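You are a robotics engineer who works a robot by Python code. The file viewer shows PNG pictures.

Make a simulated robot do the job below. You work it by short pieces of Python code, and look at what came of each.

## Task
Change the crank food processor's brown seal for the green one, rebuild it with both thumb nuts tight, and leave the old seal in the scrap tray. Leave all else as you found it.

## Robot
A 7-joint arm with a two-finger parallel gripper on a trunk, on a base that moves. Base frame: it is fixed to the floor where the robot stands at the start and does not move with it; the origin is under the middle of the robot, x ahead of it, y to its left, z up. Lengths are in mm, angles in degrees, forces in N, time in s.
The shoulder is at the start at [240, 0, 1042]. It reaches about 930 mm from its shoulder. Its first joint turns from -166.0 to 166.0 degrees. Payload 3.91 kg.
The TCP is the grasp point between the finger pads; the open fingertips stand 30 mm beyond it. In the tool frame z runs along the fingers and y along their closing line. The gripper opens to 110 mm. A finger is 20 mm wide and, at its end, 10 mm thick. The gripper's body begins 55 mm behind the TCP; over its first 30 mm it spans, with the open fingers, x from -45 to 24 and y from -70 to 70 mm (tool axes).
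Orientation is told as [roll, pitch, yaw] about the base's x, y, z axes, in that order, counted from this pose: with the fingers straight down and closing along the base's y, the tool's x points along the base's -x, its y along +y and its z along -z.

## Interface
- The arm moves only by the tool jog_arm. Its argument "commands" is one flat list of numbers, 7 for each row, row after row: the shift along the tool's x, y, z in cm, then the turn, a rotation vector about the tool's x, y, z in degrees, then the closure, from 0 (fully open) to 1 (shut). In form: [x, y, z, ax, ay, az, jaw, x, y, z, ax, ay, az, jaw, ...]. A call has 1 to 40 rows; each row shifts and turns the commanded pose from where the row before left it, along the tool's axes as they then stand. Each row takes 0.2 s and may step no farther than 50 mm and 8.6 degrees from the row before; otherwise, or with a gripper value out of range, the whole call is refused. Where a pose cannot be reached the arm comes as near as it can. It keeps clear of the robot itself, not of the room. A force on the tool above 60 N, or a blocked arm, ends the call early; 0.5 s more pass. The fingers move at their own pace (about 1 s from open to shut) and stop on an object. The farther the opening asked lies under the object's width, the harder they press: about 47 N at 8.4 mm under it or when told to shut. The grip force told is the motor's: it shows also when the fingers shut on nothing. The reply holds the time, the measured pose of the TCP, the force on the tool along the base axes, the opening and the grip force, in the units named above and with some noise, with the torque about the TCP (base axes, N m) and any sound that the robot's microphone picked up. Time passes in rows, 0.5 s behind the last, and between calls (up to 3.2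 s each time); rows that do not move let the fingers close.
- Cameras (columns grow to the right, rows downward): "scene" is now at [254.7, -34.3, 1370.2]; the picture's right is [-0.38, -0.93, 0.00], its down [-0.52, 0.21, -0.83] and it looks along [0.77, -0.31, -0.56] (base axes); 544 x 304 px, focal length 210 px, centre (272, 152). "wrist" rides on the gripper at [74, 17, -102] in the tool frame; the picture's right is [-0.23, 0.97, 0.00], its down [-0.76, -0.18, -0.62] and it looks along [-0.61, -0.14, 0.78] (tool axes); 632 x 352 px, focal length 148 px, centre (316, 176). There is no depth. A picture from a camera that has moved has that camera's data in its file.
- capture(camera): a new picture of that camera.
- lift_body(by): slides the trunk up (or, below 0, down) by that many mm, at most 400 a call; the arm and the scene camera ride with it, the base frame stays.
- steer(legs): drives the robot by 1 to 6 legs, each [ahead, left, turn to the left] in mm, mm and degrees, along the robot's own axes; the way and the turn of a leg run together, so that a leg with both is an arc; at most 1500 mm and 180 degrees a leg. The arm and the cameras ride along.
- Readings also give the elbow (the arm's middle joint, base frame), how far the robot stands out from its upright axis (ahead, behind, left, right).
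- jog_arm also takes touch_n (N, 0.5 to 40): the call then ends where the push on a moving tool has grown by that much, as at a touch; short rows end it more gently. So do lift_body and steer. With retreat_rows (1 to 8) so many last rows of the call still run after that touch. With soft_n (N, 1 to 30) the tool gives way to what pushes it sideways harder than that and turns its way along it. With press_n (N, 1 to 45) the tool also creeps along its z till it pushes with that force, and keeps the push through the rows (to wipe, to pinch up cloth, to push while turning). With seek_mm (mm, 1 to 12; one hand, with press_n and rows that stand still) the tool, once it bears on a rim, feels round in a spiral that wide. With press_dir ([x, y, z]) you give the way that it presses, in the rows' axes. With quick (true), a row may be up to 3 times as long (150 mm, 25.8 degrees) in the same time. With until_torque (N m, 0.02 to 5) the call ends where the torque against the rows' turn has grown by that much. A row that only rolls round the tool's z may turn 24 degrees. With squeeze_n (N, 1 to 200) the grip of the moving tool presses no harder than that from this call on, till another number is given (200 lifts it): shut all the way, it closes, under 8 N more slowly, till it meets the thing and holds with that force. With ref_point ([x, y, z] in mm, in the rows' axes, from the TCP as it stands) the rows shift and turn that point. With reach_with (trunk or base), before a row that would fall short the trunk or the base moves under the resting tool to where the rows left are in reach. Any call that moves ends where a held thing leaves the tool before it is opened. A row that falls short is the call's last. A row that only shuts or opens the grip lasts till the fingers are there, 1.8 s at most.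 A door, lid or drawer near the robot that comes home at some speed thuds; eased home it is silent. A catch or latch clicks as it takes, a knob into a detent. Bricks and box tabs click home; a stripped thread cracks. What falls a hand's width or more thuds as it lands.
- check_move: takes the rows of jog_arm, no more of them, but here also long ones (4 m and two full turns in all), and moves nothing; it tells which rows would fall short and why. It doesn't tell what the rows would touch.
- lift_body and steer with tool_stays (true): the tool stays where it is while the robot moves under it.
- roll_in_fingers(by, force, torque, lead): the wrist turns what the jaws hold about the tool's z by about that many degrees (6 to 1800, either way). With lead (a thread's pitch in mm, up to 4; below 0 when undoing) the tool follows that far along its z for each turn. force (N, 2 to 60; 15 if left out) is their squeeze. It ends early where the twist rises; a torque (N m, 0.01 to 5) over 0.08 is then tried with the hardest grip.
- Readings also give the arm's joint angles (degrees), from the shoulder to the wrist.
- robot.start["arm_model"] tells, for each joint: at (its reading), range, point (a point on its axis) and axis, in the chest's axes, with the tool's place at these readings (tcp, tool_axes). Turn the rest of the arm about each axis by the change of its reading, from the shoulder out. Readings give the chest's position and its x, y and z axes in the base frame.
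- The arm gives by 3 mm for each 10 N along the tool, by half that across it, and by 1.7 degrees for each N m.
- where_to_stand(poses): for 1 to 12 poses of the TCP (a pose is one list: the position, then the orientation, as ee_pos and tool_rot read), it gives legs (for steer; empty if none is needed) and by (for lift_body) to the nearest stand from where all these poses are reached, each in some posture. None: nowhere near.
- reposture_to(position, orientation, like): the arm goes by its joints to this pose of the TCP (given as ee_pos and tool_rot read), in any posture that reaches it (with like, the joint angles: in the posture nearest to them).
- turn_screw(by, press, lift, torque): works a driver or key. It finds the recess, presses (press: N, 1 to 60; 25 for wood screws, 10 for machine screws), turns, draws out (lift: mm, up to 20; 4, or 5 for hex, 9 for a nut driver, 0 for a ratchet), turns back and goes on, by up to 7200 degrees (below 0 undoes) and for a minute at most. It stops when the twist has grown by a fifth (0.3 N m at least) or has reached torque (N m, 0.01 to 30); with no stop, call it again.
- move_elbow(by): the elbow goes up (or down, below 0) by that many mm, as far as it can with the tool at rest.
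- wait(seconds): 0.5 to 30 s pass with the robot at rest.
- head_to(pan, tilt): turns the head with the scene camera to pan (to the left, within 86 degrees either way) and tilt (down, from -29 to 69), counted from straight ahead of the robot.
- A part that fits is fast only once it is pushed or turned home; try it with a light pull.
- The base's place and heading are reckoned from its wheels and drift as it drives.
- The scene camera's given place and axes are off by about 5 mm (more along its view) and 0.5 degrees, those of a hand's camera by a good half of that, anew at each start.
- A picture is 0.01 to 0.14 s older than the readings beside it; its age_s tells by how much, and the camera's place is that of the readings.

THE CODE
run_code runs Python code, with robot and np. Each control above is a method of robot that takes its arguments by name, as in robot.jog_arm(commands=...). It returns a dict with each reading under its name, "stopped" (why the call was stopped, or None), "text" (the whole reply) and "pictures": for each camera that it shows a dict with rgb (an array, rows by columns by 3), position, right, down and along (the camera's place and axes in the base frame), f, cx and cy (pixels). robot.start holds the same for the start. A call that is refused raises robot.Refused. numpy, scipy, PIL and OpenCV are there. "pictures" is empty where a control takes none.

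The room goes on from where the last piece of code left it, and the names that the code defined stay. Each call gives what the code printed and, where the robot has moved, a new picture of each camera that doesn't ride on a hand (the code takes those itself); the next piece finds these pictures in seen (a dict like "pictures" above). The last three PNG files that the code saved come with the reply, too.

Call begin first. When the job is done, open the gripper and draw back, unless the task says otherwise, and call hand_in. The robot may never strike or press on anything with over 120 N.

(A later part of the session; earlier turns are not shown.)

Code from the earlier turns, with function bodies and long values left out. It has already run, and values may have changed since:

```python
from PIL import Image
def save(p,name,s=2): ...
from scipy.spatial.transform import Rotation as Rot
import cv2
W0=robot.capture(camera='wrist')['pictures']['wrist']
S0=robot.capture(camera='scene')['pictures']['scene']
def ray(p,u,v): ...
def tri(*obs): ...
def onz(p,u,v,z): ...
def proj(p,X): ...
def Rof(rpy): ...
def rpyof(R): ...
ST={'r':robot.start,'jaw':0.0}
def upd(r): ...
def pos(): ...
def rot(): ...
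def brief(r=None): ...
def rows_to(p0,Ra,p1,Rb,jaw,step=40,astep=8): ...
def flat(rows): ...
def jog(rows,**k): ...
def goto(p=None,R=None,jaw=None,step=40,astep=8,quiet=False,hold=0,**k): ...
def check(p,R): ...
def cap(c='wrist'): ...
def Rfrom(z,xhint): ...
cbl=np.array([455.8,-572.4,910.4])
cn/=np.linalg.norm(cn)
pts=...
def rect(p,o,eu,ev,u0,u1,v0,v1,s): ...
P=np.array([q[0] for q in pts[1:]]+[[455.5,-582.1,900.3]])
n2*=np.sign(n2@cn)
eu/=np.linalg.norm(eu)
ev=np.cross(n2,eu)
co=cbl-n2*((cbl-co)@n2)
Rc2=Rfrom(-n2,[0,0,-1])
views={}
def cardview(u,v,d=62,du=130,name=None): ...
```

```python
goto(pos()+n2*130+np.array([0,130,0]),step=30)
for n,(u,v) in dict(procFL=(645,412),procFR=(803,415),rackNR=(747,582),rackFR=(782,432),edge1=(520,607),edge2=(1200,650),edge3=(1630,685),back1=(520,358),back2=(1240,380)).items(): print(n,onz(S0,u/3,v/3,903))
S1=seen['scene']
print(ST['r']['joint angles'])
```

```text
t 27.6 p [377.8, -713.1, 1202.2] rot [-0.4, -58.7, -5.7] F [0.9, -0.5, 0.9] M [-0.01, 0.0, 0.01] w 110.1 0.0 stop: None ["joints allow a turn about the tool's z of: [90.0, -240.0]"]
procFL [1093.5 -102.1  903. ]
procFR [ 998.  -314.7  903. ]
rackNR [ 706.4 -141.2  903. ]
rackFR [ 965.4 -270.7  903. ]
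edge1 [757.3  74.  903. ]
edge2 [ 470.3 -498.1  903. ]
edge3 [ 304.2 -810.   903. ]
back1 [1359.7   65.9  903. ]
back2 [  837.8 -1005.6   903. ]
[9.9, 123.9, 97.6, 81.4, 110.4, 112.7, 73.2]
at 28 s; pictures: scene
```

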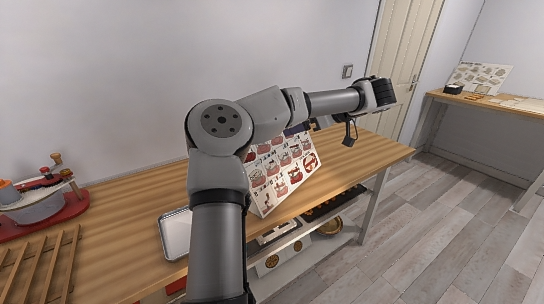

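```python
brief(upd(robot.lift_body(by=60)))
check([520,-430,1260],[0,0,-35])
goto([520,-430,1260],[0,0,-35],step=30)
print(ST['r']['joint angles'],ST['r']['elbow'],ST['r']['trunk travel left (down, up)'])
brief(upd(robot.steer(legs=[[0,0,9]])));print(ST['r']['robot x, y, heading'])
upd(robot.head_to(pan=60,tilt=45));SL=cap('scene');save(SL,'l.png')
upd(robot.head_to(pan=60,tilt=5));SL2=cap('scene');save(SL2,'l2.png')
upd(robot.head_to(pan=15,tilt=40))
```

```text
t 29.0 p [379.3, -712.8, 1261.2] rot [-0.3, -58.7, -5.9] F [0.3, -1.5, -0.3] M [0.02, 0.03, -0.01] w 110.1 0.0 stop: None []
every row is in reach
t 31.6 p [518.4, -431.1, 1261.1] rot [0.0, 0.3, -34.9] F [0.5, 0.2, 0.2] M [0.03, 0.02, 0.0] w 110.1 0.1 stop: None ["joints allow a turn about the tool's z of: [50.0, -290.0]"]
[-47.1, 111.8, 62.0, 96.6, 62.7, 113.0, 118.7] [522.8, -106.8, 1310.6] [-677.0, 6.0]
t 32.8 p [580.6, -342.5, 1261.8] rot [0.1, 0.1, -25.6] F [-0.6, -0.1, -0.1] M [0.0, -0.02, 0.04] w 110.1 0.0 stop: None []
[0.5, -1.5, -26.2]
at 38 s; pictures: scene, l.png, l2.png
```

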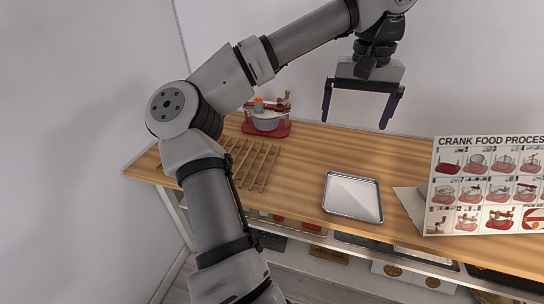

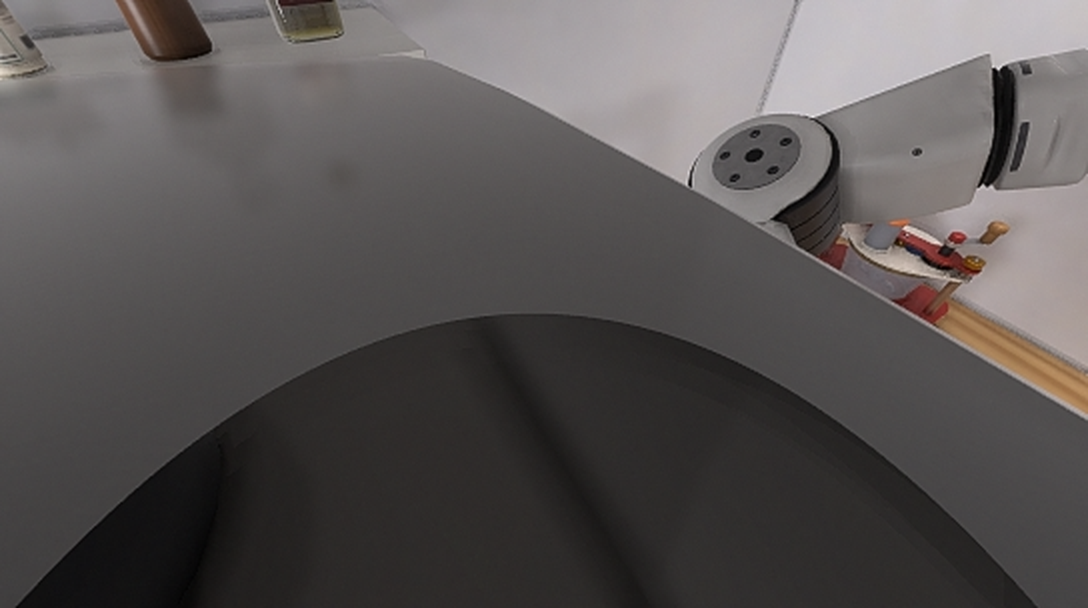

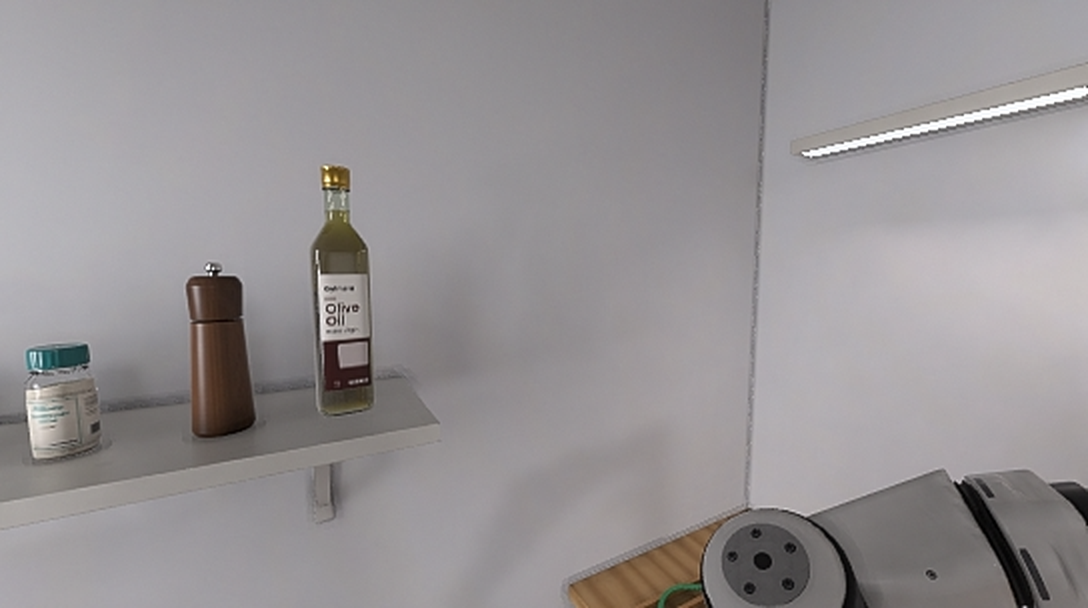

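```python
th=np.radians(-26.5);N=np.array([np.cos(th),np.sin(th),0]);L=np.array([-np.sin(th),np.cos(th),0])
def nl(p): return np.array([p@N,p@L,p[2]]).round(1)
S2=seen['scene']
print('corner',nl(onz(S2,122,171,903)),'edge',nl(onz(S2,240,206,903)),nl(onz(S2,500,268,903)))
print('bin floor',nl(onz(W0,828/2,60/2,0)),nl(onz(W0,860/2,78/2,0)),'top',nl(onz(W0,903/2,30/2,300)),nl(onz(W0,903/2,30/2,450)))
print('skirting',nl(onz(W0,870/2,100/2,0)))
print('shelf',nl(tri((SL2,439/2,424/2),(SL,426/2,50/2))[0]))
o,d=ray(SL2,409/2,375/2);t=(720-o@L)/(d@L);q=o+t*d;print(nl(q),nl(onz(SL2,439/2,424/2,q[2])))
```

```text
corner [655.5 736.2 903. ] edge [625.7 234.5 903. ] [ 625.3 -486.1  903. ]
bin floor [199.6 551.7   0. ] [212.4 680.9   0. ] top [177.6 561.7 300. ] [222.  475.8 450. ]
skirting [252.1 752.6   0. ]
shelf [ 352.9  572.5 1351.2]
[ 348.8  720.  1378.6] [ 332.4  501.5 1378.6]
at 38 s; pictures: none, as the robot has not moved
```

```python
brief(upd(robot.steer(legs=[[250,70,0]])));print(ST['r']['robot x, y, heading'],nl(pos()))
def W(n,l,z): return N*n+L*l+np.array([0,0,z])
YAW=-26.5
check(W(960,280,1230),[0,0,YAW])
goto(W(960,280,1230),[0,0,YAW],step=30,hold=1)
print(ST['r']['joint angles'],nl(np.array(ST['r']['elbow'])))
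A1=cap();save(A1,'w.png')
```

```text
t 40.0 p [837.9, -388.5, 1260.7] rot [0.1, 0.1, -25.5] F [0.1, 0.0, 0.0] M [0.0, 0.0, 0.01] w 110.1 0.0 stop: None []
[254.9, -45.0, -26.0] [ 923.2   26.2 1260.7]
every row is in reach
t 42.2 p [983.4, -177.2, 1231.0] rot [-0.3, 0.3, -26.5] F [-0.3, 0.1, -0.2] M [-0.01, -0.02, 0.0] w 110.1 0.1 stop: None ["joints allow a turn about the tool's z of: [10.0, -100.0]"]
[-68.7, 109.2, 69.0, 84.1, 71.3, 111.9, 157.7] [ 640.5  376.3 1293. ]
at 42 s; pictures: scene, w.png
```

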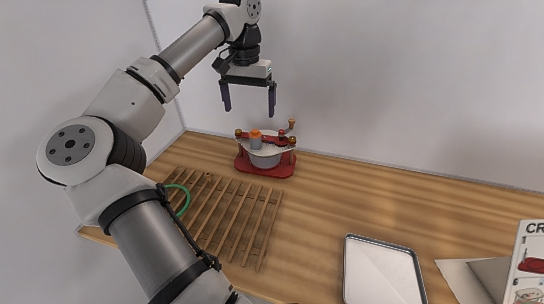

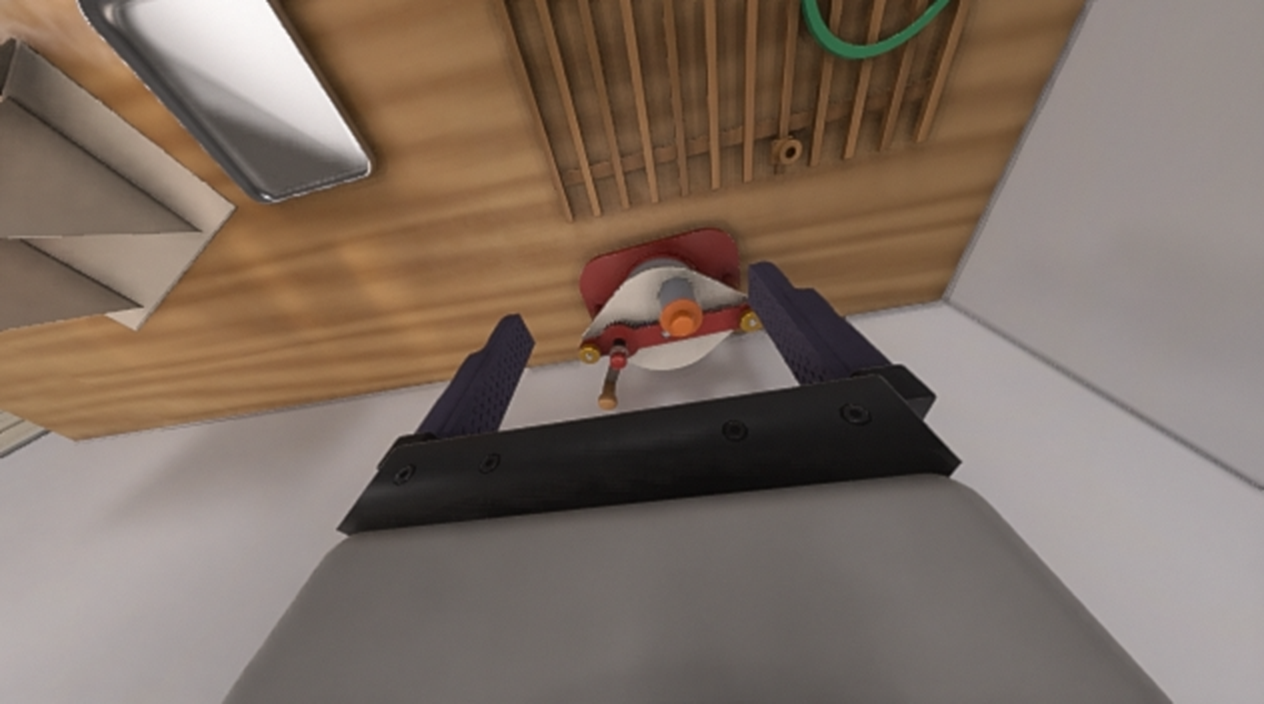

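```python
AM=robot.start['arm_model']
def fk(q,chest=None):
    r=ST['r'];T=np.eye(4);pts=[]
    for i in range(7):
        a=np.array(AM['axis'][i]);a/=np.linalg.norm(a);p=np.array(AM['point'][i])
        pts.append((T@np.r_[p,1])[:3])
        Rm=Rot.from_rotvec(a*np.radians(q[i]-AM['at'][i])).as_matrix();M=np.eye(4);M[:3,:3]=Rm;M[:3,3]=p-Rm@p;T=T@M
    C=np.array(r['chest axes']).T;c=np.array(r['chest position']) if chest is None else chest
    return c+C@(T@np.r_[AM['tcp'],1])[:3],C@T[:3,:3]@np.array(AM['tool_axes']).T,[c+C@x for x in pts]
q=ST['r']['joint angles'];p_,R_,pts_=fk(q);print(p_,pos(),rpyof(R_),ST['r']['chest axes'],nl(pts_[1]))
from scipy.optimize import least_squares
RG=np.array(AM['range'])
def ik(p,R,q0,fix=None):
    def f(q):
        a,b,_=fk(q);e=np.r_[a-p,Rot.from_matrix(b.T@R).as_rotvec()*300]
        return np.r_[e,(q-q0)*1e-3,[(q[fix[0]]-fix[1])*5] if fix else []]
    s=least_squares(f,np.clip(q0,RG[:,0]+.1,RG[:,1]-.1),bounds=(RG[:,0],RG[:,1]));return s.x,np.linalg.norm(s.fun[:6])
rng=np.random.default_rng(0)
for j3 in [-120,-90,-60,-30,0,30,60,90,120]:
    sols=[]
    for k in range(10):
        q0=rng.uniform(RG[:,0],RG[:,1]);q0[2]=j3
        qq,e=ik(W(1080,280,1080),Rof([0,0,YAW]),q0,(2,j3))
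        if e<1 and abs(qq[2]-j3)<1 and not any(np.abs(qq-s).max()<3 for s in sols): sols.append(qq);print(qq.round(),nl(fk(qq)[2][3]))
S3=seen['scene']
print('nutL',nl(tri((S3,238.5,131.5),(A1,750/2,322/2))[0]),'nutR',nl(tri((S3,292.5,139),(A1,589/2,355/2))[0]),'push',nl(tri((S3,255.5,130.5),(A1,683/2,323/2))[0]),'knob',nl(tri((S3,291.5,121),(A1,607/2,403/2))[0]))
```

```text
[ 983.41437263 -177.04224596 1232.90032366] [ 983.4 -177.2 1231. ] [ -0.24401674   0.25326517 -26.55792403] [[0.8974, -0.4412, 0.0003], [0.4412, 0.8974, -0.0001], [-0.0002, 0.0002, 1.0]] [ 490.8   73.4 1163.7]
[  11.  121. -120.   68.  -49.   78. -135.] [ 808.1   47.  1335.4]
[  11.  121. -120.   68.  131.  -78.   45.] [ 808.    46.9 1335.5]
[ 16. 103. -90.  68. 102. -95.  53.] [ 837.9   14.  1246.6]
[  16.  103.  -90.   68.  -78.   95. -127.] [ 837.9   14.1 1246.6]
[  11.   84.  -60.   68. -108.  115. -128.] [ 850.3   39.3 1143.2]
[  11.   84.  -60.   68.   72. -115.   52.] [ 850.3   39.2 1143.2]
[ -49.   84.   60.   68.  -72. -115.  -13.] [ 750.3  324.5 1143.1]
[-49.  84.  60.  68. 108. 115. 167.] [ 750.3  324.5 1143.1]
[ -54.  103.   90.   68. -102.  -95.  -15.] [ 724.8  336.5 1246.5]
[-54. 103.  90.  68.  78.  95. 165.] [ 724.9  336.5 1246.4]
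[ -49.  121.  120.   68. -131.  -78.   -6.] [ 722.   292.3 1335.4]
nutL [1106.9  392.6 1030.8] nutR [1110.4  186.4 1033.7] push [1058.7  308.6 1080.8] knob [1155.   201.6 1080.4]
at 42 s; pictures: none, as the robot has not moved
```

```python
pt=W(900,150,1200)
q2,e=ik(pt,Rof([0,0,YAW]),np.array([-54,103,90,68,-102,-95,-15.]),(2,95));print(q2.round(),e)
goto(W(900,150,1230),[0,0,YAW],step=30)
try:
    r=upd(robot.reposture_to(position=list(pt),orientation=[0,0,YAW],like=list(q2)));brief(r);print(r['joint angles'])
except robot.Refused as ex: print('refused',ex)
```

```text
[ -68.  124.   85.  101. -127.  -91.  -34.] 50.210336062479016
t 43.7 p [870.9, -268.3, 1228.8] rot [0.5, -0.3, -26.4] F [-0.1, 0.4, 0.7] M [0.01, -0.05, 0.0] w 110.1 0.1 stop: None ["joints allow a turn about the tool's z of: [40.0, -40.0]"]
refused it found no way there; nothing moved
at 44 s; pictures: scene
```

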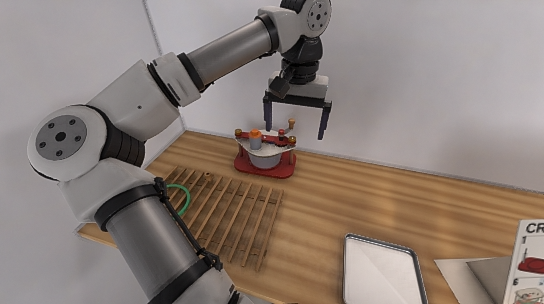

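```python
q=np.array(ST['r']['joint angles']);print(q)
qa=q.copy();qa[5]=25
qb=qa.copy();qb[4]-=180;qb[5]=-25;qb[6]-=180
qc=qb.copy();qc[5]=-q[5]
for a,b in [(q,qa),(qa,qb),(qb,qc)]:
    for t in np.linspace(0,1,5):
        p_,R_,pts_=fk(a+(b-a)*t);print(nl(p_+R_[:,2]*30),end=' ')
    print()
```

```text
[-68.4 111.8  64.1 104.7  61.6 107.4 134.6]
[ 900.2  149.7 1200.1] [ 958.2   90.7 1215.1] [1008.6   39.  1258.1] [1.0449e+03 1.3000e+00 1.3238e+03] [1062.6  -17.7 1403.7] 
[1062.6  -17.7 1403.7] [1034.4  -41.1 1468.9] [1056.   -12.2 1505.2] [1085.6    9.5 1469.5] [1062.6  -17.7 1403.9] 
[1062.6  -17.7 1403.9] [1.0450e+03 1.3000e+00 1.3239e+03] [1008.6   39.  1258.2] [ 958.2   90.6 1215.1] [ 900.2  149.6 1200.1]
at 44 s; pictures: none, as the robot has not moved
```

```python
def repq(qt):
    p_,R_,_=fk(qt)
    r=upd(robot.reposture_to(position=[float(x) for x in p_],orientation=[float(x) for x in rpyof(R_)],like=[float(x) for x in qt]));brief(r);print(r['joint angles']);return r
try:
    repq(qa);repq(qb)
    qc[5]=-100
    repq(qc)
except robot.Refused as ex: print('refused',ex)
```

```text
t 46.2 p [933.5, -462.1, 1407.5] rot [-79.3, -44.4, 10.8] F [0.3, -0.5, 0.1] M [0.03, 0.01, 0.0] w 110.1 0.0 stop: None []
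[-67.6, 110.6, 63.1, 104.5, 64.5, 26.4, 132.4]
t 51.1 p [933.8, -463.6, 1405.8] rot [-79.5, -44.7, 10.6] F [-0.4, -0.7, -0.3] M [0.01, 0.0, -0.01] w 110.1 0.1 stop: None []
[-70.2, 115.5, 66.7, 104.7, -126.9, -21.3, -39.5]
t 53.5 p [879.1, -291.5, 1230.2] rot [-5.1, -5.5, -26.1] F [0.0, -0.7, -0.2] M [-0.01, 0.02, -0.01] w 110.1 0.1 stop: None []
[-67.4, 109.4, 62.6, 104.8, -116.8, -102.1, -46.6]
at 54 s; pictures: scene
```

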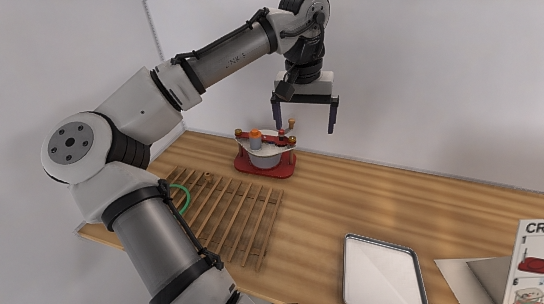

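```python
def Ry(a,tilt=0,roll=0):
    # a: yaw relative to counter; tilt>0: fingers lean toward tool -x (away from camera side)
    return Rot.from_euler('z',YAW+a,degrees=True).as_matrix()@Rof([roll,-tilt,0])
def mv(n,l,z,a=0,tilt=0,roll=0,**k):
    k.setdefault('step',30);k.setdefault('quiet',True)
    r=goto(W(n,l,z),Ry(a,tilt,roll),**k);st();return r
def st():
    r=ST['r'];f=np.array(r['ft_force']);m=np.array(r['moment'])
    ex=[l for l in r['text'].split('\n') if not any(l.startswith(k) for k in ('time_s','ee_pos','tool_rot','ft_force:','moment','grip_width','finger_force','joint angles','elbow','trunk travel','robot x','stands out','chest','head pan','joints allow'))]
    tr=np.array(r['tool_rot'])-[0,0,YAW]
    print('nlz',nl(pos()),'rpy',tr.round(1),'F',nl(f),'M',np.array([m@N,m@L,m[2]]).round(2),'w',r['grip_width'],r['finger_force'],r['stopped'] or '',ex or '')
PICS={}
def shot(name,s=2):
    p=cap();p['tp']=pos();p['tR']=rot();PICS[name]=p
    if s: save(p,name+'.png',s)
    return p
def top(p,z,n0,n1,l0,l1,s=4):
    # picture: up = +n, left = +l
    return rect(p,np.array([0,0,z]),-L,N,-l1,-l0,n0,n1,s)
mv(1090,290,1170,hold=2);print(ST['r']['joint angles']);shot('a2')
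Image.fromarray(top(PICS['a2'],1020,960,1200,150,430,4)).save('t.png')
```

```text
nlz [1089.3  289.8 1169.5] rpy [ 0.3  0.1 -0.2] F [0.4 0.5 0.2] M [-0.01 -0.04 -0.02] w 110.1 0.1  ['mean force: [0.9, 0.17, 0.09]']
[-47.9, 105.9, 80.7, 54.6, -97.8, -106.7, -8.4]
at 56 s; pictures: scene, a2.png, t.png
```

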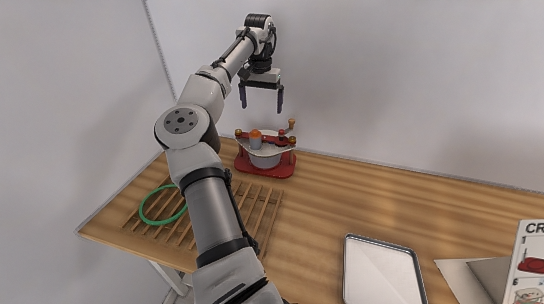

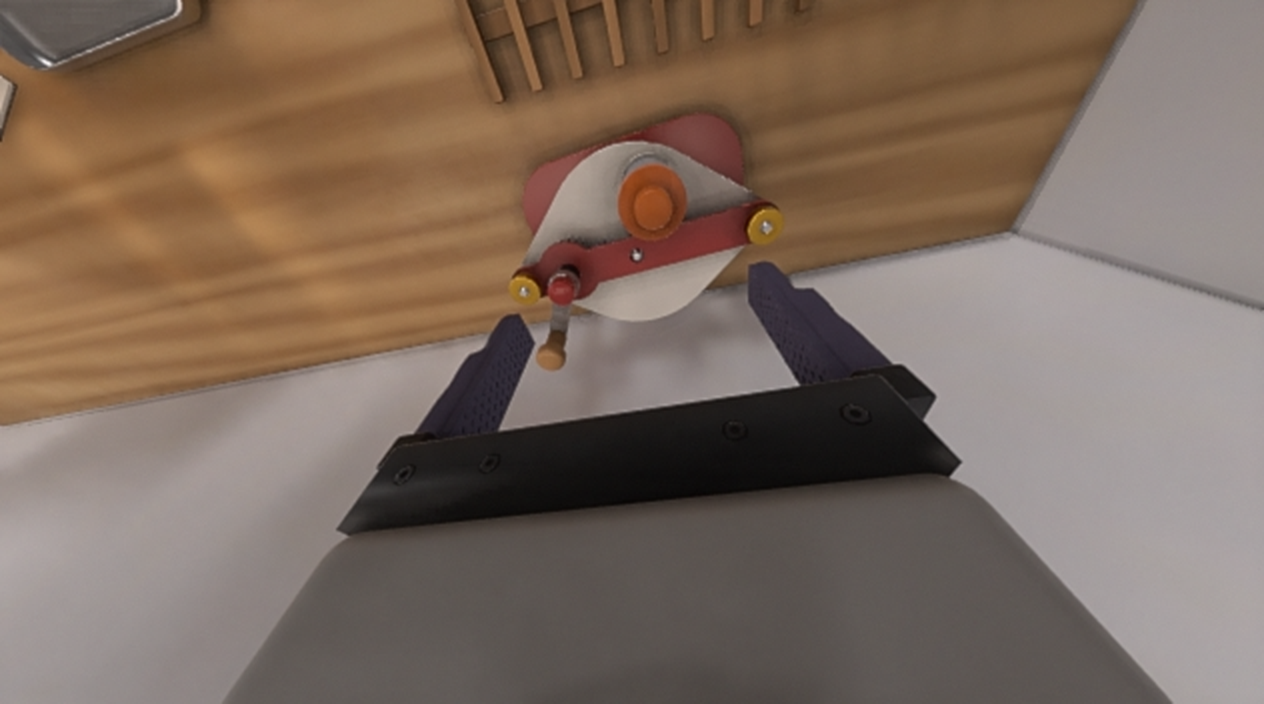

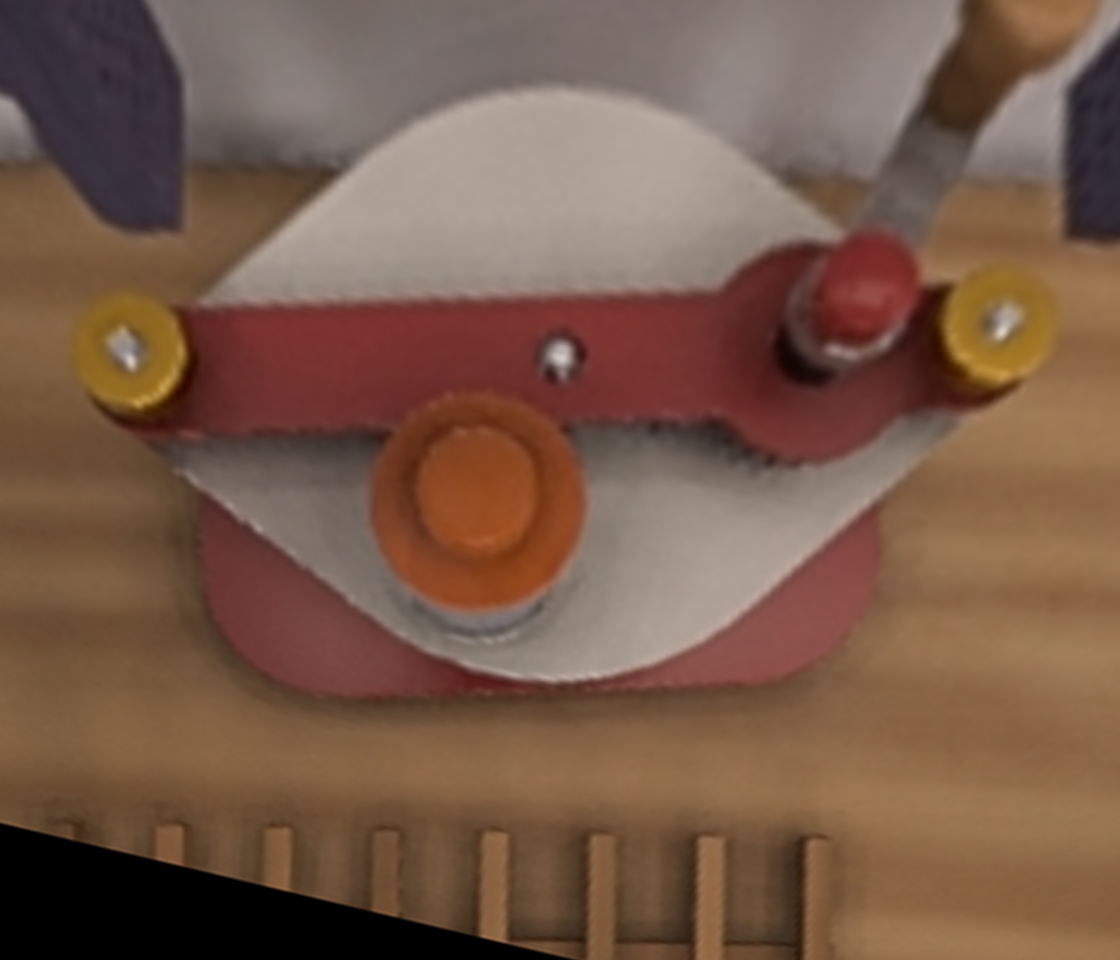

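```python
D=[]
for i in range(10):
    r=upd(robot.wait(seconds=0.5));D.append(r['ee_pos']+r['tool_rot']+r['ft_force']+r['moment']+r['joint angles'])
D=np.array(D);np.set_printoptions(suppress=True,linewidth=160);print(D.mean(0).round(2));print(D.std(0).round(2));print(r['text'])
cs=[cap()['position'] for i in range(4)];print(cs)
p=PICS['a2']
print('corner',nl(tri((p,1015/2,234/2),(A1,945/2,301/2),(S3,185,131))[0]))
print('back',nl(onz(p,300/2,367/2,903)),nl(onz(p,900/2,257/2,903)))
print('nutL',nl(tri((p,766/2,227/2),(A1,750/2,322/2))[0]),'nutR',nl(tri((p,524/2,291/2),(A1,589/2,355/2))[0]))
```

```text
[1104.3  -226.95 1169.6     0.4     0.    -26.7    -0.22   -0.05   -0.25    0.      0.01   -0.    -48.    106.     80.6    54.8   -97.79 -106.6    -8.6 ]
[0.   0.05 0.   0.   0.   0.   0.66 0.41 0.52 0.01 0.03 0.02 0.   0.   0.   0.   0.03 0.   0.  ]
time_s: 61.0
ee_pos: [1104.3, -227.0, 1169.6]
tool_rot: [0.4, 0.0, -26.7]
ft_force: [0.0, -0.1, -0.1]
mean force: [-0.47, -0.02, 0.41]
moment: [0.0, 0.01, 0.0]
grip_width: 110.1
finger_force: 0.1
joint angles: [-48.0, 106.0, 80.6, 54.8, -97.8, -106.6, -8.6]
elbow: [805.6, -60.3, 1267.0]
trunk travel left (down, up): [-677.0, 5.0]
robot x, y, heading: [255.3, -45.1, -26.0]
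stands out: [886.0, 340.0, 340.0, 340.0]
chest position: [383.0, -110.2, 1163.5]
chest axes: [[0.8974, -0.4411, 0.0], [0.4411, 0.8974, 0.0], [0.0, 0.0, 1.0]]
head pan, tilt: [15.1, 40.0]
[array([1047.7, -179.6, 1273. ]), array([1047.7, -179.6, 1273. ]), array([1047.7, -179.6, 1273. ]), array([1047.7, -179.6, 1273. ])]
corner [1254.6  771.5  869.9]
back [1205.7 -301.8  903. ] [1234.1  608.5  903. ]
nutL [1107.6  392.6 1031.6] nutR [1116.   183.4 1026.9]
at 61 s; pictures: scene
```

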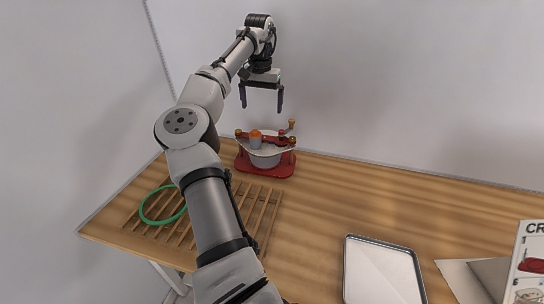

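```python
vs=[('b0',1110,390,1140,0),('b1',1110,190,1145,0),('b2',1100,240,1145,80),('b3',1100,340,1140,80),('b4',1100,330,1140,-80),('b5',1100,220,1145,-80),('b6',1030,290,1140,0)]
for nm,n,l,z,a in vs:
    mv(n,l,z,a,hold=2);shot(nm,0)
def sheet(ims,name,cols=2):
    h=max(i.shape[0] for i in ims);w=max(i.shape[1] for i in ims);rows=(len(ims)+cols-1)//cols
    S=np.zeros((rows*h,cols*w,3),np.uint8)
    for k,i in enumerate(ims): S[k//cols*h:k//cols*h+i.shape[0],k%cols*w:k%cols*w+i.shape[1]]=i
    Image.fromarray(S).save(name)
sheet([PICS[v[0]]['rgb'] for v in vs],'s.png',2)
```

```text
nlz [1112.4  390.  1141.6] rpy [-0.1  0.2 -0.1] F [-0.6  0.5  0.7] M [-0.    0.03  0.02] w 110.1 0.0  ['mean force: [0.19, 0.87, 0.0]']
nlz [1111.2  190.3 1146.1] rpy [-0.1 -0.3  0.2] F [1.3 0.3 0.5] M [-0.01  0.04  0.  ] w 110.1 0.0  ['mean force: [-0.14, -0.57, 0.08]']
nlz [1099.7  239.1 1145. ] rpy [ 0.2 -0.1 79.9] F [0.3 0.  0.2] M [-0.03  0.02 -0.03] w 110.1 0.1  ['mean force: [0.21, -0.21, -0.03]']
nlz [1099.1  340.7 1139.8] rpy [ 0.   0.1 79.8] F [-0.4 -0.1  0. ] M [ 0.02 -0.02  0.03] w 110.1 0.0  ['mean force: [0.46, -0.08, -0.22]']
nlz [1099.9  330.7 1139.3] rpy [ -0.1  -0.2 -80. ] F [ 0.2 -0.4 -0.5] M [-0.03  0.01  0.01] w 110.1 0.0  ['mean force: [-0.15, -0.06, -0.24]']
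nlz [1102.2  219.1 1144.1] rpy [  0.    0.  -79.8] F [ 0.3 -1.  -0.5] M [ 0.01 -0.02  0.  ] w 110.1 0.0  ['mean force: [-0.42, -0.18, 0.05]']
nlz [1027.9  288.9 1140.1] rpy [ 0.1 -0.2 -0.2] F [-0.2  0.   0.3] M [0.03 0.03 0.04] w 110.1 0.1  ['mean force: [-0.17, 0.13, -0.13]']
at 77 s; pictures: scene, s.png
```

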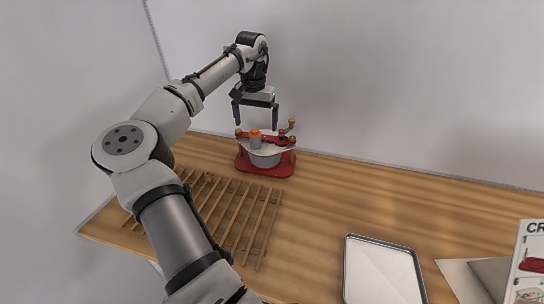

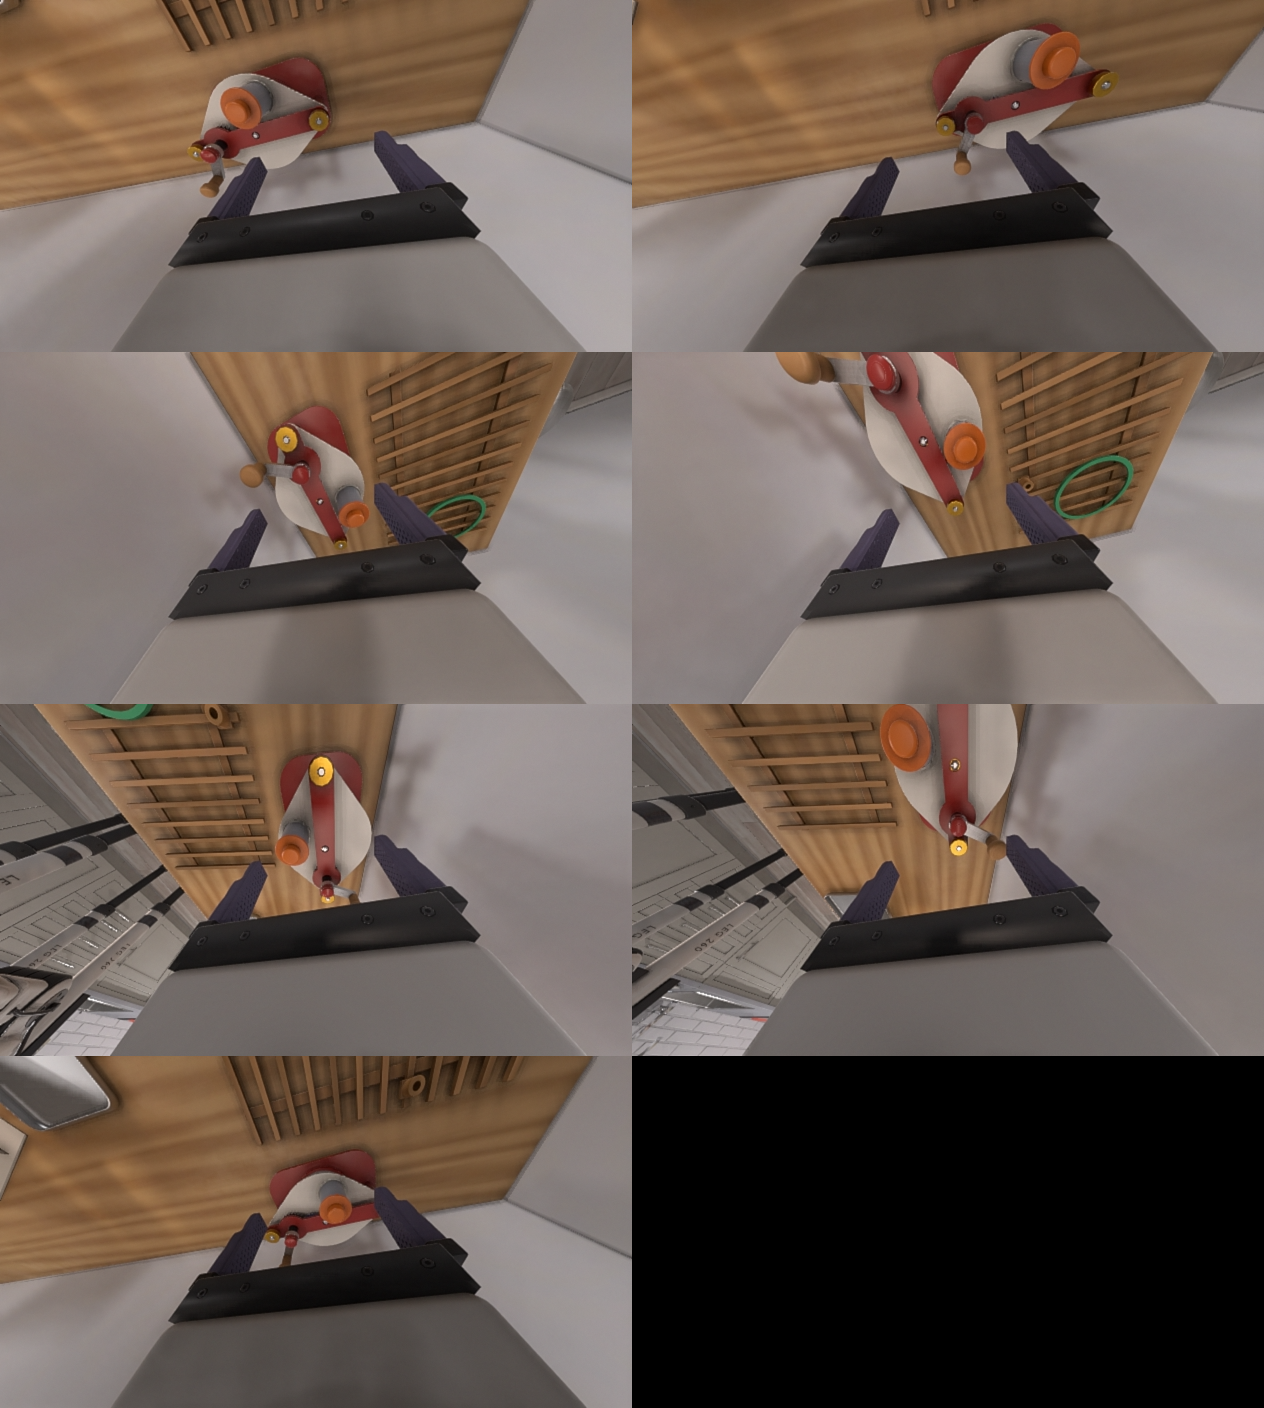

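```python
names=['a2','b0','b1','b2','b3','b4','b5','b6']
feats={'nL':(1107.6,392.6,1030),'nR':(1115,184.5,1030),'sp':(1111.3,288.5,1020),'pu':(1062,308,1080)}
ims=[]
for k,(n,l,z) in feats.items():
    for nm in names:
        h=20 if k!='pu' else 26.667
        ims.append(top(PICS[nm],z,n-h,n+h,l-h,l+h,80/h)[:160,:160])
sheet(ims,'s.png',8)
```

```text
at 77 s; pictures: s.png
```

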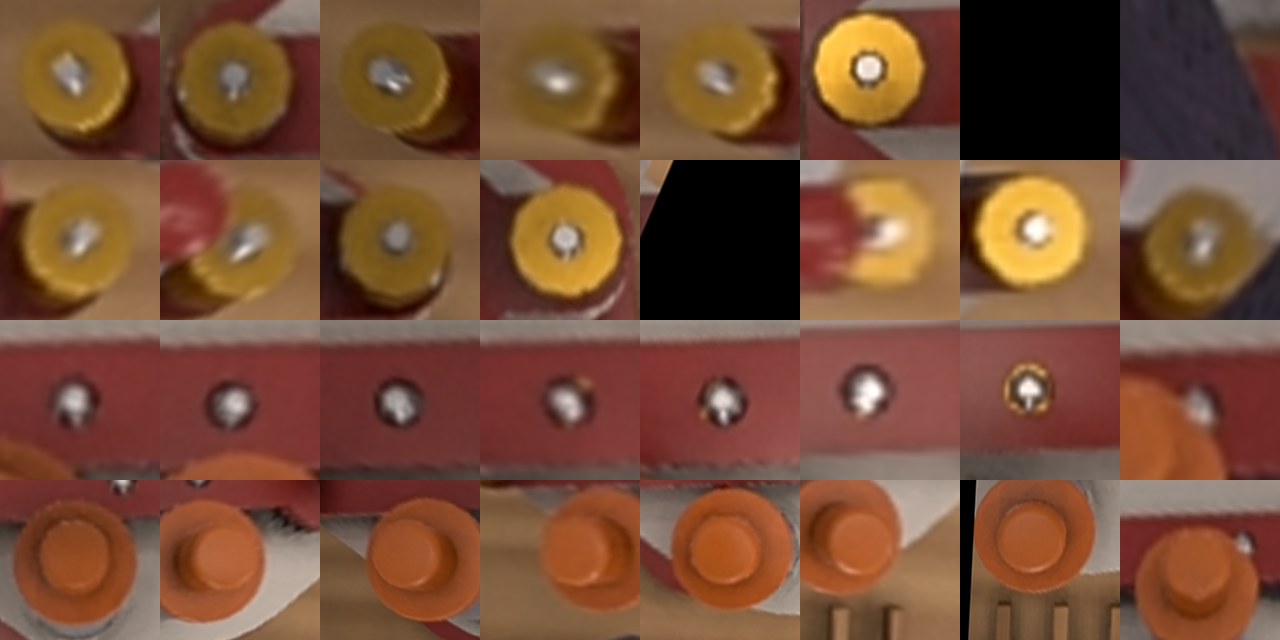

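```python
picks={'nL':dict(a2=(73,76),b0=(75,78),b1=(72,77),b2=(77,78),b3=(78,76),b4=(869-800,69)),
'nR':dict(a2=(80,78),b1=(77,79),b2=(86,80),b5=(72,70),b6=(80,83)),
'sp':dict(a2=(75,83),b0=(72,85),b1=(79,84),b2=(89,82),b3=(82,82),b4=(66,71),b5=(68,69)),
'pu':dict(a2=(76,74),b0=(65,76),b1=(84,76),b2=(90,72),b3=(84,70),b4=(63,57),b5=(71,56))}
OBS=[]
for k,d in picks.items():
    n,l,z=feats[k];s=4 if k!='pu' else 3
    for nm,(x,y) in d.items():
        OBS.append((k,nm,proj(PICS[nm],W(n-(y-80.5)/s,l-(x-80.5)/s,z))))
for nm in names[:4]:
    p=PICS[nm];print((p['tR'].T@(p['position']-p['tp'])).round(2),(p['tR'].T@np.c_[p['right'],p['down'],p['along']]).round(4).ravel())
def corr(p,c):
    q=dict(p);dR=p['tR']@Rot.from_rotvec(c[3:6],degrees=True).as_matrix()@p['tR'].T
    q['position']=p['position']+p['tR']@c[:3]
    for k in('right','down','along'): q[k]=dR@p[k]
    return q
keys=list(feats)
def res(x):
    e=[]
    for k,nm,uv in OBS:
        i=keys.index(k);e+=list((proj(corr(PICS[nm],x[:6]),W(*x[6+3*i:9+3*i]))-uv)/0.5)
    return np.r_[e,x[:3]/3,x[3:6]/0.3]
s=least_squares(res,np.r_[np.zeros(6),np.array([feats[k] for k in keys]).ravel()])
print(s.x[:6].round(2));print(s.x[6:].reshape(-1,3).round(1));print(np.sqrt(np.diag(np.linalg.inv(s.jac.T@s.jac))).round(2))
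for (k,nm,uv),e in zip(OBS,s.fun[:-6].reshape(-1,2)): print(k,nm,(e*.5).round(1),end='; ')
```

```text
[  71.86   17.55 -103.38] [-0.2292 -0.7602 -0.6079  0.9734 -0.1782 -0.144   0.0012 -0.6247  0.7809]
[  74.61   16.55 -102.47] [-0.2266 -0.7605 -0.6085  0.9739 -0.1763 -0.1424  0.001  -0.6249  0.7807]
[  74.35   17.03 -101.22] [-0.2299 -0.7616 -0.606   0.9733 -0.1806 -0.1422 -0.0012 -0.6225  0.7826]
[  73.38   18.72 -101.96] [-0.2265 -0.7613 -0.6076  0.974  -0.1751 -0.1436  0.0028 -0.6243  0.7811]
[-2.71 -2.83  0.2  -0.39  0.23 -0.14]
[[1109.6  393.3 1031.2]
 [1116.8  184.5 1029.5]
 [1113.   289.3 1017.2]
 [1067.   309.2 1074.7]]
[0.72 0.69 2.99 0.17 0.2  0.1  0.36 0.38 3.13 0.49 0.43 3.28 0.32 0.28 3.15 0.23 0.22 3.04]
nL a2 [ 0.1 -0.2]; nL b0 [ 0.3 -0. ]; nL b1 [ 0.1 -0.1]; nL b2 [-0.2  0.2]; nL b3 [-0.  -0.3]; nL b4 [0.2 0.2]; nR a2 [ 0.1 -0.3]; nR b1 [ 0.1 -0.3]; nR b2 [-0.2 -0.2]; nR b5 [-0.   0.1]; nR b6 [0.4 0.4]; sp a2 [ 0.2 -0.1]; sp b0 [0.4 0.1]; sp b1 [ 0.4 -0. ]; sp b2 [-0.2  0.3]; sp b3 [-0.3 -0.5]; sp b4 [-0.  -0.1]; sp b5 [-0.3  0.3]; pu a2 [ 0.7 -0.4]; pu b0 [0.4 0.5]; pu b1 [0.3 0.9]; pu b2 [-0.7 -0.5]; pu b3 [ 0.1 -0.6]; pu b4 [-0.6 -0.1]; pu b5 [-0.9  0.3];
at 77 s; pictures: none, as the robot has not moved
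```

```python
CAL=s.x[:6].copy()
log=[];cum=np.zeros(3);Rs=rot()
steps=[(0,0,0),(0,0,-10),(0,0,-10),(5,0,0),(5,0,0),(0,5,0),(0,5,0),(-10,0,0),(0,-10,0),(0,0,20),(0.5,0,0),(0.5,0,0),(0,0.5,0),(0,0.5,0),(-1,-1,0)]
for d in steps:
    r=jog([list(np.array(d)/10)+[0,0,0,0]]+[[0]*7]);cum=cum+d;p=cap()
    log.append((cum.copy(),pos(),p['position'].copy(),rot(),np.c_[p['right'],p['down'],p['along']],fk(r['joint angles'])[0]))
for c,e,cp,R,Rc_,f in log:
    print(c,(Rs.T@(e-log[0][1])-c).round(2),(Rs.T@(cp-log[0][2])-c).round(2),(Rs.T@(f-log[0][5])-c).round(2),Rot.from_matrix(log[0][3].T@R).as_rotvec(degrees=True).round(2),Rot.from_matrix(Rs.T@Rc_@log[0][4].T@Rs).as_rotvec(degrees=True).round(2))
```

```text
[0. 0. 0.] [0. 0. 0.] [0. 0. 0.] [0. 0. 0.] [0. 0. 0.] [0. 0. 0.]
[  0.   0. -10.] [ 1.13  0.78 -0.4 ] [-0.17  0.64  0.  ] [-0.26 -0.16 -0.23] [0. 0. 0.] [ 0.05  0.05 -0.03]
[  0.   0. -20.] [-0.38  0.08  0.5 ] [-0.79 -0.72 -0.2 ] [-0.37 -1.14  0.03] [ 0.1 -0.   0.1] [ 0.09 -0.01  0.06]
[  5.   0. -20.] [-1.36 -0.6  -0.51] [-1.4   1.99  0.39] [-0.78 -0.24 -0.73] [0. 0. 0.] [ 0.05  0.02 -0.02]
[ 10.   0. -20.] [-1.12  0.24  1.07] [ 0.21 -1.56  0.46] [-0.12 -1.04 -0.55] [0. 0. 0.] [ 0.05  0.02 -0.01]
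[ 10.   5. -20.] [-0.94  0.96 -0.82] [ 1.66  1.45 -0.43] [ 0.18 -0.16 -0.51] [ 0.1 -0.   0. ] [-0.02  0.11 -0.13]
[ 10.  10. -20.] [-0.88  0.3   0.19] [-0.34  1.37 -0.31] [-0.83  0.12 -0.01] [0. 0. 0.] [0.03 0.02 0.  ]
[  0.  10. -20.] [-0.22  1.53  0.42] [-0.13  1.04 -0.28] [-0.01 -1.2  -0.18] [0.1 0.1 0. ] [ 0.17  0.09 -0.01]
[  0.   0. -20.] [-0.69  0.57 -0.1 ] [0.29 0.53 0.1 ] [-0.48 -0.91 -0.32] [0. 0. 0.] [-0.06  0.05 -0.05]
[0. 0. 0.] [0.99 0.85 1.  ] [ 0.72  0.09 -0.1 ] [-0.13 -0.57 -0.57] [0. 0. 0.] [ 0.05  0.02 -0.02]
[0.5 0.  0. ] [0.31 0.94 0.8 ] [ 0.04  0.18 -0.3 ] [-0.32 -0.37 -0.47] [0. 0. 0.] [ 0.05  0.02 -0.03]
[1. 0. 0.] [ 1.19  1.25 -0.31] [ 0.83 -0.81 -1.61] [ 0.69  0.71 -0.7 ] [0. 0. 0.] [ 0.09  0.11 -0.13]
[1.  0.5 0. ] [ 1.1   0.57 -0.21] [ 0.65 -1.44 -1.51] [ 0.22 -0.68 -0.66] [0. 0. 0.] [ 0.1   0.13 -0.11]
[1. 1. 0.] [0.3  0.03 0.3 ] [-1.08  0.83  0.6 ] [-0.8  -0.72  0.66] [0. 0. 0.] [-0.    0.11 -0.02]
[0. 0. 0.] [0.54 0.62 1.2 ] [-0.22  1.12  1.1 ] [-0.19 -0.65  0.49] [0. 0. 0.] [ 0.01 -0.01  0.07]
at 86 s; pictures: scene
```

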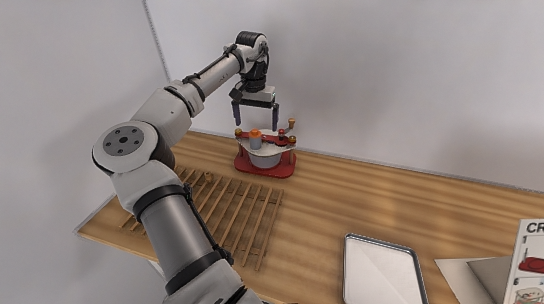

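```python
def gray(im): return cv2.cvtColor(im,cv2.COLOR_RGB2GRAY).astype(np.float32)
def shift(a,b,mask=None):
    M=np.eye(2,3,dtype=np.float32)
    cc_,M=cv2.findTransformECC(a,b,M,cv2.MOTION_TRANSLATION,(3,100,1e-6),mask,3);return M[:,2].copy(),cc_
P0=cap();cum=np.zeros(3)
def patch(p,c):
    q=dict(P0);q['rgb']=p['rgb'];q['position']=P0['position']+Rs@c
    return gray(top(q,915,900,1000,220,400,3))
g0=patch(P0,cum)
for d in [(1,0,0),(0.5,0,0),(0,0.5,0),(0,0.5,0),(-5,0,0),(0,-6,0),(3.5,5,0),(0,0,-30),(0,0,30),(0,30,0),(0,-30,0),(-30,0,0),(30,0,0)]:
    r=jog([list(np.array(d)/10)+[0,0,0,0]]+[[0]*7]);cum=cum+d;p=cap()
    if cum[0]<-10: continue
    sh,c_=shift(g0,patch(p,cum));print(cum,(sh/3).round(2),round(c_,3),(Rs.T@(p['position']-P0['position'])-cum).round(2),(Rs.T@(pos()-log[-1][1])-cum).round(2))
```

```text
[1. 0. 0.] [0.65 0.71] 0.985 [ 1.5   0.98 -0.61] [-0.69  1.3  -1.  ]
[1.5 0.  0. ] [0.48 1.12] 0.979 [ 0.96  0.89 -0.61] [-1.23  1.21 -0.9 ]
[1.5 0.5 0. ] [0.02 1.12] 0.984 [ 0.96  0.39 -0.61] [-1.23  0.71 -0.9 ]
[1.5 1.  0. ] [0.52 1.31] 0.98 [ 0.43  1.73 -1.2 ] [-0.78  0.21 -0.4 ]
[-3.5  1.   0. ] [ 0.65 -2.57] 0.964 [ 0.73  0.17 -0.29] [-0.52  0.8  -0.68]
[-3.5 -5.   0. ] [ 1.28 -3.82] 0.934 [-0.4  -0.09  0.1 ] [-0.72  0.41 -1.09]
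[0. 0. 0.] [ 0.25 -0.02] 0.995 [ 1.65 -0.94 -0.51] [-1.12 -1.11 -0.7 ]
[  0.   0. -30.] [-0.12  0.46] 0.912 [ 1.05  0.14 -2.2 ] [-1.67 -0.39  0.1 ]
[0. 0. 0.] [-0.1  -0.25] 0.992 [ 1.25 -0.85 -1.11] [ 0.31  0.18 -0.9 ]
[ 0. 30.  0.] [-1.11 -0.09] 0.898 [ 0.91 -1.24 -1.65] [ 0.56 -0.17 -0.15]
[0. 0. 0.] [ 0.86 -0.09] 0.984 [ 1.74 -0.76 -0.31] [ 0.04  0.99 -0.8 ]
[0. 0. 0.] [0.1  0.02] 0.996 [ 0.98 -0.05 -0.7 ] [-0.81 -0.27 -0.8 ]
at 95 s; pictures: scene
```

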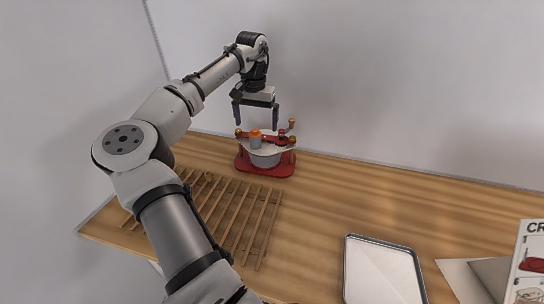

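```python
mv(1120,275,1140,0,hold=2)
Rs=rot();P0=cap();E0=pos();cum=np.zeros(3);J0=fk(ST['r']['joint angles'])[0]
def patch(p,c):
    q=dict(P0);q['rgb']=p['rgb'];q['position']=P0['position']+Rs@c
    return gray(top(q,1017,1101,1135,250,320,4))
g0=patch(P0,cum)
for d in [(1,0,0),(0.5,0,0),(0.5,0,0),(0,0.5,0),(0,0.5,0),(0,0.5,0),(-5,0,0),(0,-6,0),(3,4.5,0),(0,0,-30),(0,0,30),(0,30,0),(0,-30,0),(-30,0,0),(30,0,0),(0,0,0),(0,0,0)]:
    r=jog([list(np.array(d)/10)+[0,0,0,0]]+[[0]*7]);cum=cum+d;p=cap()
    try: sh,c_=shift(g0,patch(p,cum))
    except: continue
    # true tool error (tool x,y): image up=+n=-x ; image right=-l=-y
    print(cum,'true',(-sh[::-1]/4*[1,-1]).round(2),round(c_,3),'cam',(Rs.T@(p['position']-P0['position'])-cum).round(2),'ee',(Rs.T@(pos()-E0)-cum).round(2),'fk',(Rs.T@(fk(r['joint angles'])[0]-J0)-cum).round(2))
```

```text
nlz [1120.1  275.3 1140.9] rpy [-0.1  0.1  0.5] F [ 0.7 -0.2 -0.5] M [ 0.   -0.03  0.  ] w 110.1 0.0  ['mean force: [0.25, -0.27, 0.12]']
[1. 0. 0.] true [ 0.01 -0.02] 0.989 cam [ 1.06 -0.34 -1.3 ] ee [0.68 1.63 1.3 ] fk [ 0.27  0.31 -0.07]
[1.5 0.  0. ] true [-0.41 -0.04] 0.99 cam [ 0.47 -0.3  -1.3 ] ee [0.18 1.63 1.3 ] fk [-0.32  0.35 -0.08]
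[2. 0. 0.] true [-0.06 -0.7 ] 0.99 cam [ 0.33 -0.47 -2.3 ] ee [ 0.42 -0.29  0.3 ] fk [-0.02 -0.9  -0.15]
[2.  0.5 0. ] true [ 0.26 -0.2 ] 0.989 cam [ 0.68  0.19 -1.8 ] ee [0.81 0.69 0.4 ] fk [ 0.37 -0.21 -0.15]
[2. 1. 0.] true [ 0.29 -0.61] 0.982 cam [ 0.68 -0.31 -1.8 ] ee [0.81 0.19 0.4 ] fk [ 0.33 -0.8  -0.15]
[2.  1.5 0. ] true [-0.49  0.28] 0.992 cam [0.57 0.58 0.3 ] ee [0.66 0.76 1.4 ] fk [-0.28 -0.41 -0.55]
[-3.   1.5  0. ] true [0.52 0.05] 0.983 cam [ 0.63 -0.9  -0.81] ee [0.6  1.34 1.29] fk [ 0.08 -0.93  0.03]
[-3.  -4.5  0. ] true [0.19 0.02] 0.985 cam [ 0.54  0.14 -1.4 ] ee [0.13 1.12 0.7 ] fk [ 0.09  0.14 -0.54]
[0. 0. 0.] true [ 0.01 -0.02] 0.997 cam [-0.09  0.49 -0.6 ] ee [ 0.59 -0.62  0.2 ] fk [ 0.19 -0.1  -0.26]
[  0.   0. -30.] true [ 0.56 -0.83] 0.97 cam [ 1.31 -0.44  0.2 ] ee [0.93 0.85 2.  ] fk [ 0.06 -0.99 -0.17]
[0. 0. 0.] true [ 0.37 -1.35] 0.969 cam [ 1.98 -0.52 -1.5 ] ee [-0.09 -0.4   0.9 ] fk [-1.02 -3.23 -0.57]
[ 0. 30.  0.] true [ 0.25 -0.81] 0.973 cam [ 0.7  -0.97 -0.85] ee [ 0.38 -0.48  1.35] fk [-0.8  -1.49 -0.21]
[0. 0. 0.] true [-0.06  0.76] 0.989 cam [ 1.29  0.59 -0.6 ] ee [-0.29  2.14  0.6 ] fk [-1.2  -1.11 -0.79]
[-30.   0.   0.] true [ 0.27 -0.66] 0.736 cam [ 0.04 -0.08 -2.25] ee [ 0.16  0.87 -0.95] fk [-2.38 -2.26 -0.82]
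[0. 0. 0.] true [-1.37  0.38] 0.99 cam [ 0.72 -0.13 -0.3 ] ee [-0.86  1.2  -0.1 ] fk [-2.11 -0.72 -0.97]
[0. 0. 0.] true [-1.13  0.56] 0.991 cam [ 0.58 -0.17 -0.3 ] ee [-0.91  1.11 -0.1 ] fk [-2.18 -0.3  -1.  ]
[0. 0. 0.] true [-1.21  0.43] 0.992 cam [ 0.54 -0.26 -0.3 ] ee [-1.04  1.06 -0.1 ] fk [-2.31 -0.34 -0.94]
at 108 s; pictures: scene
```

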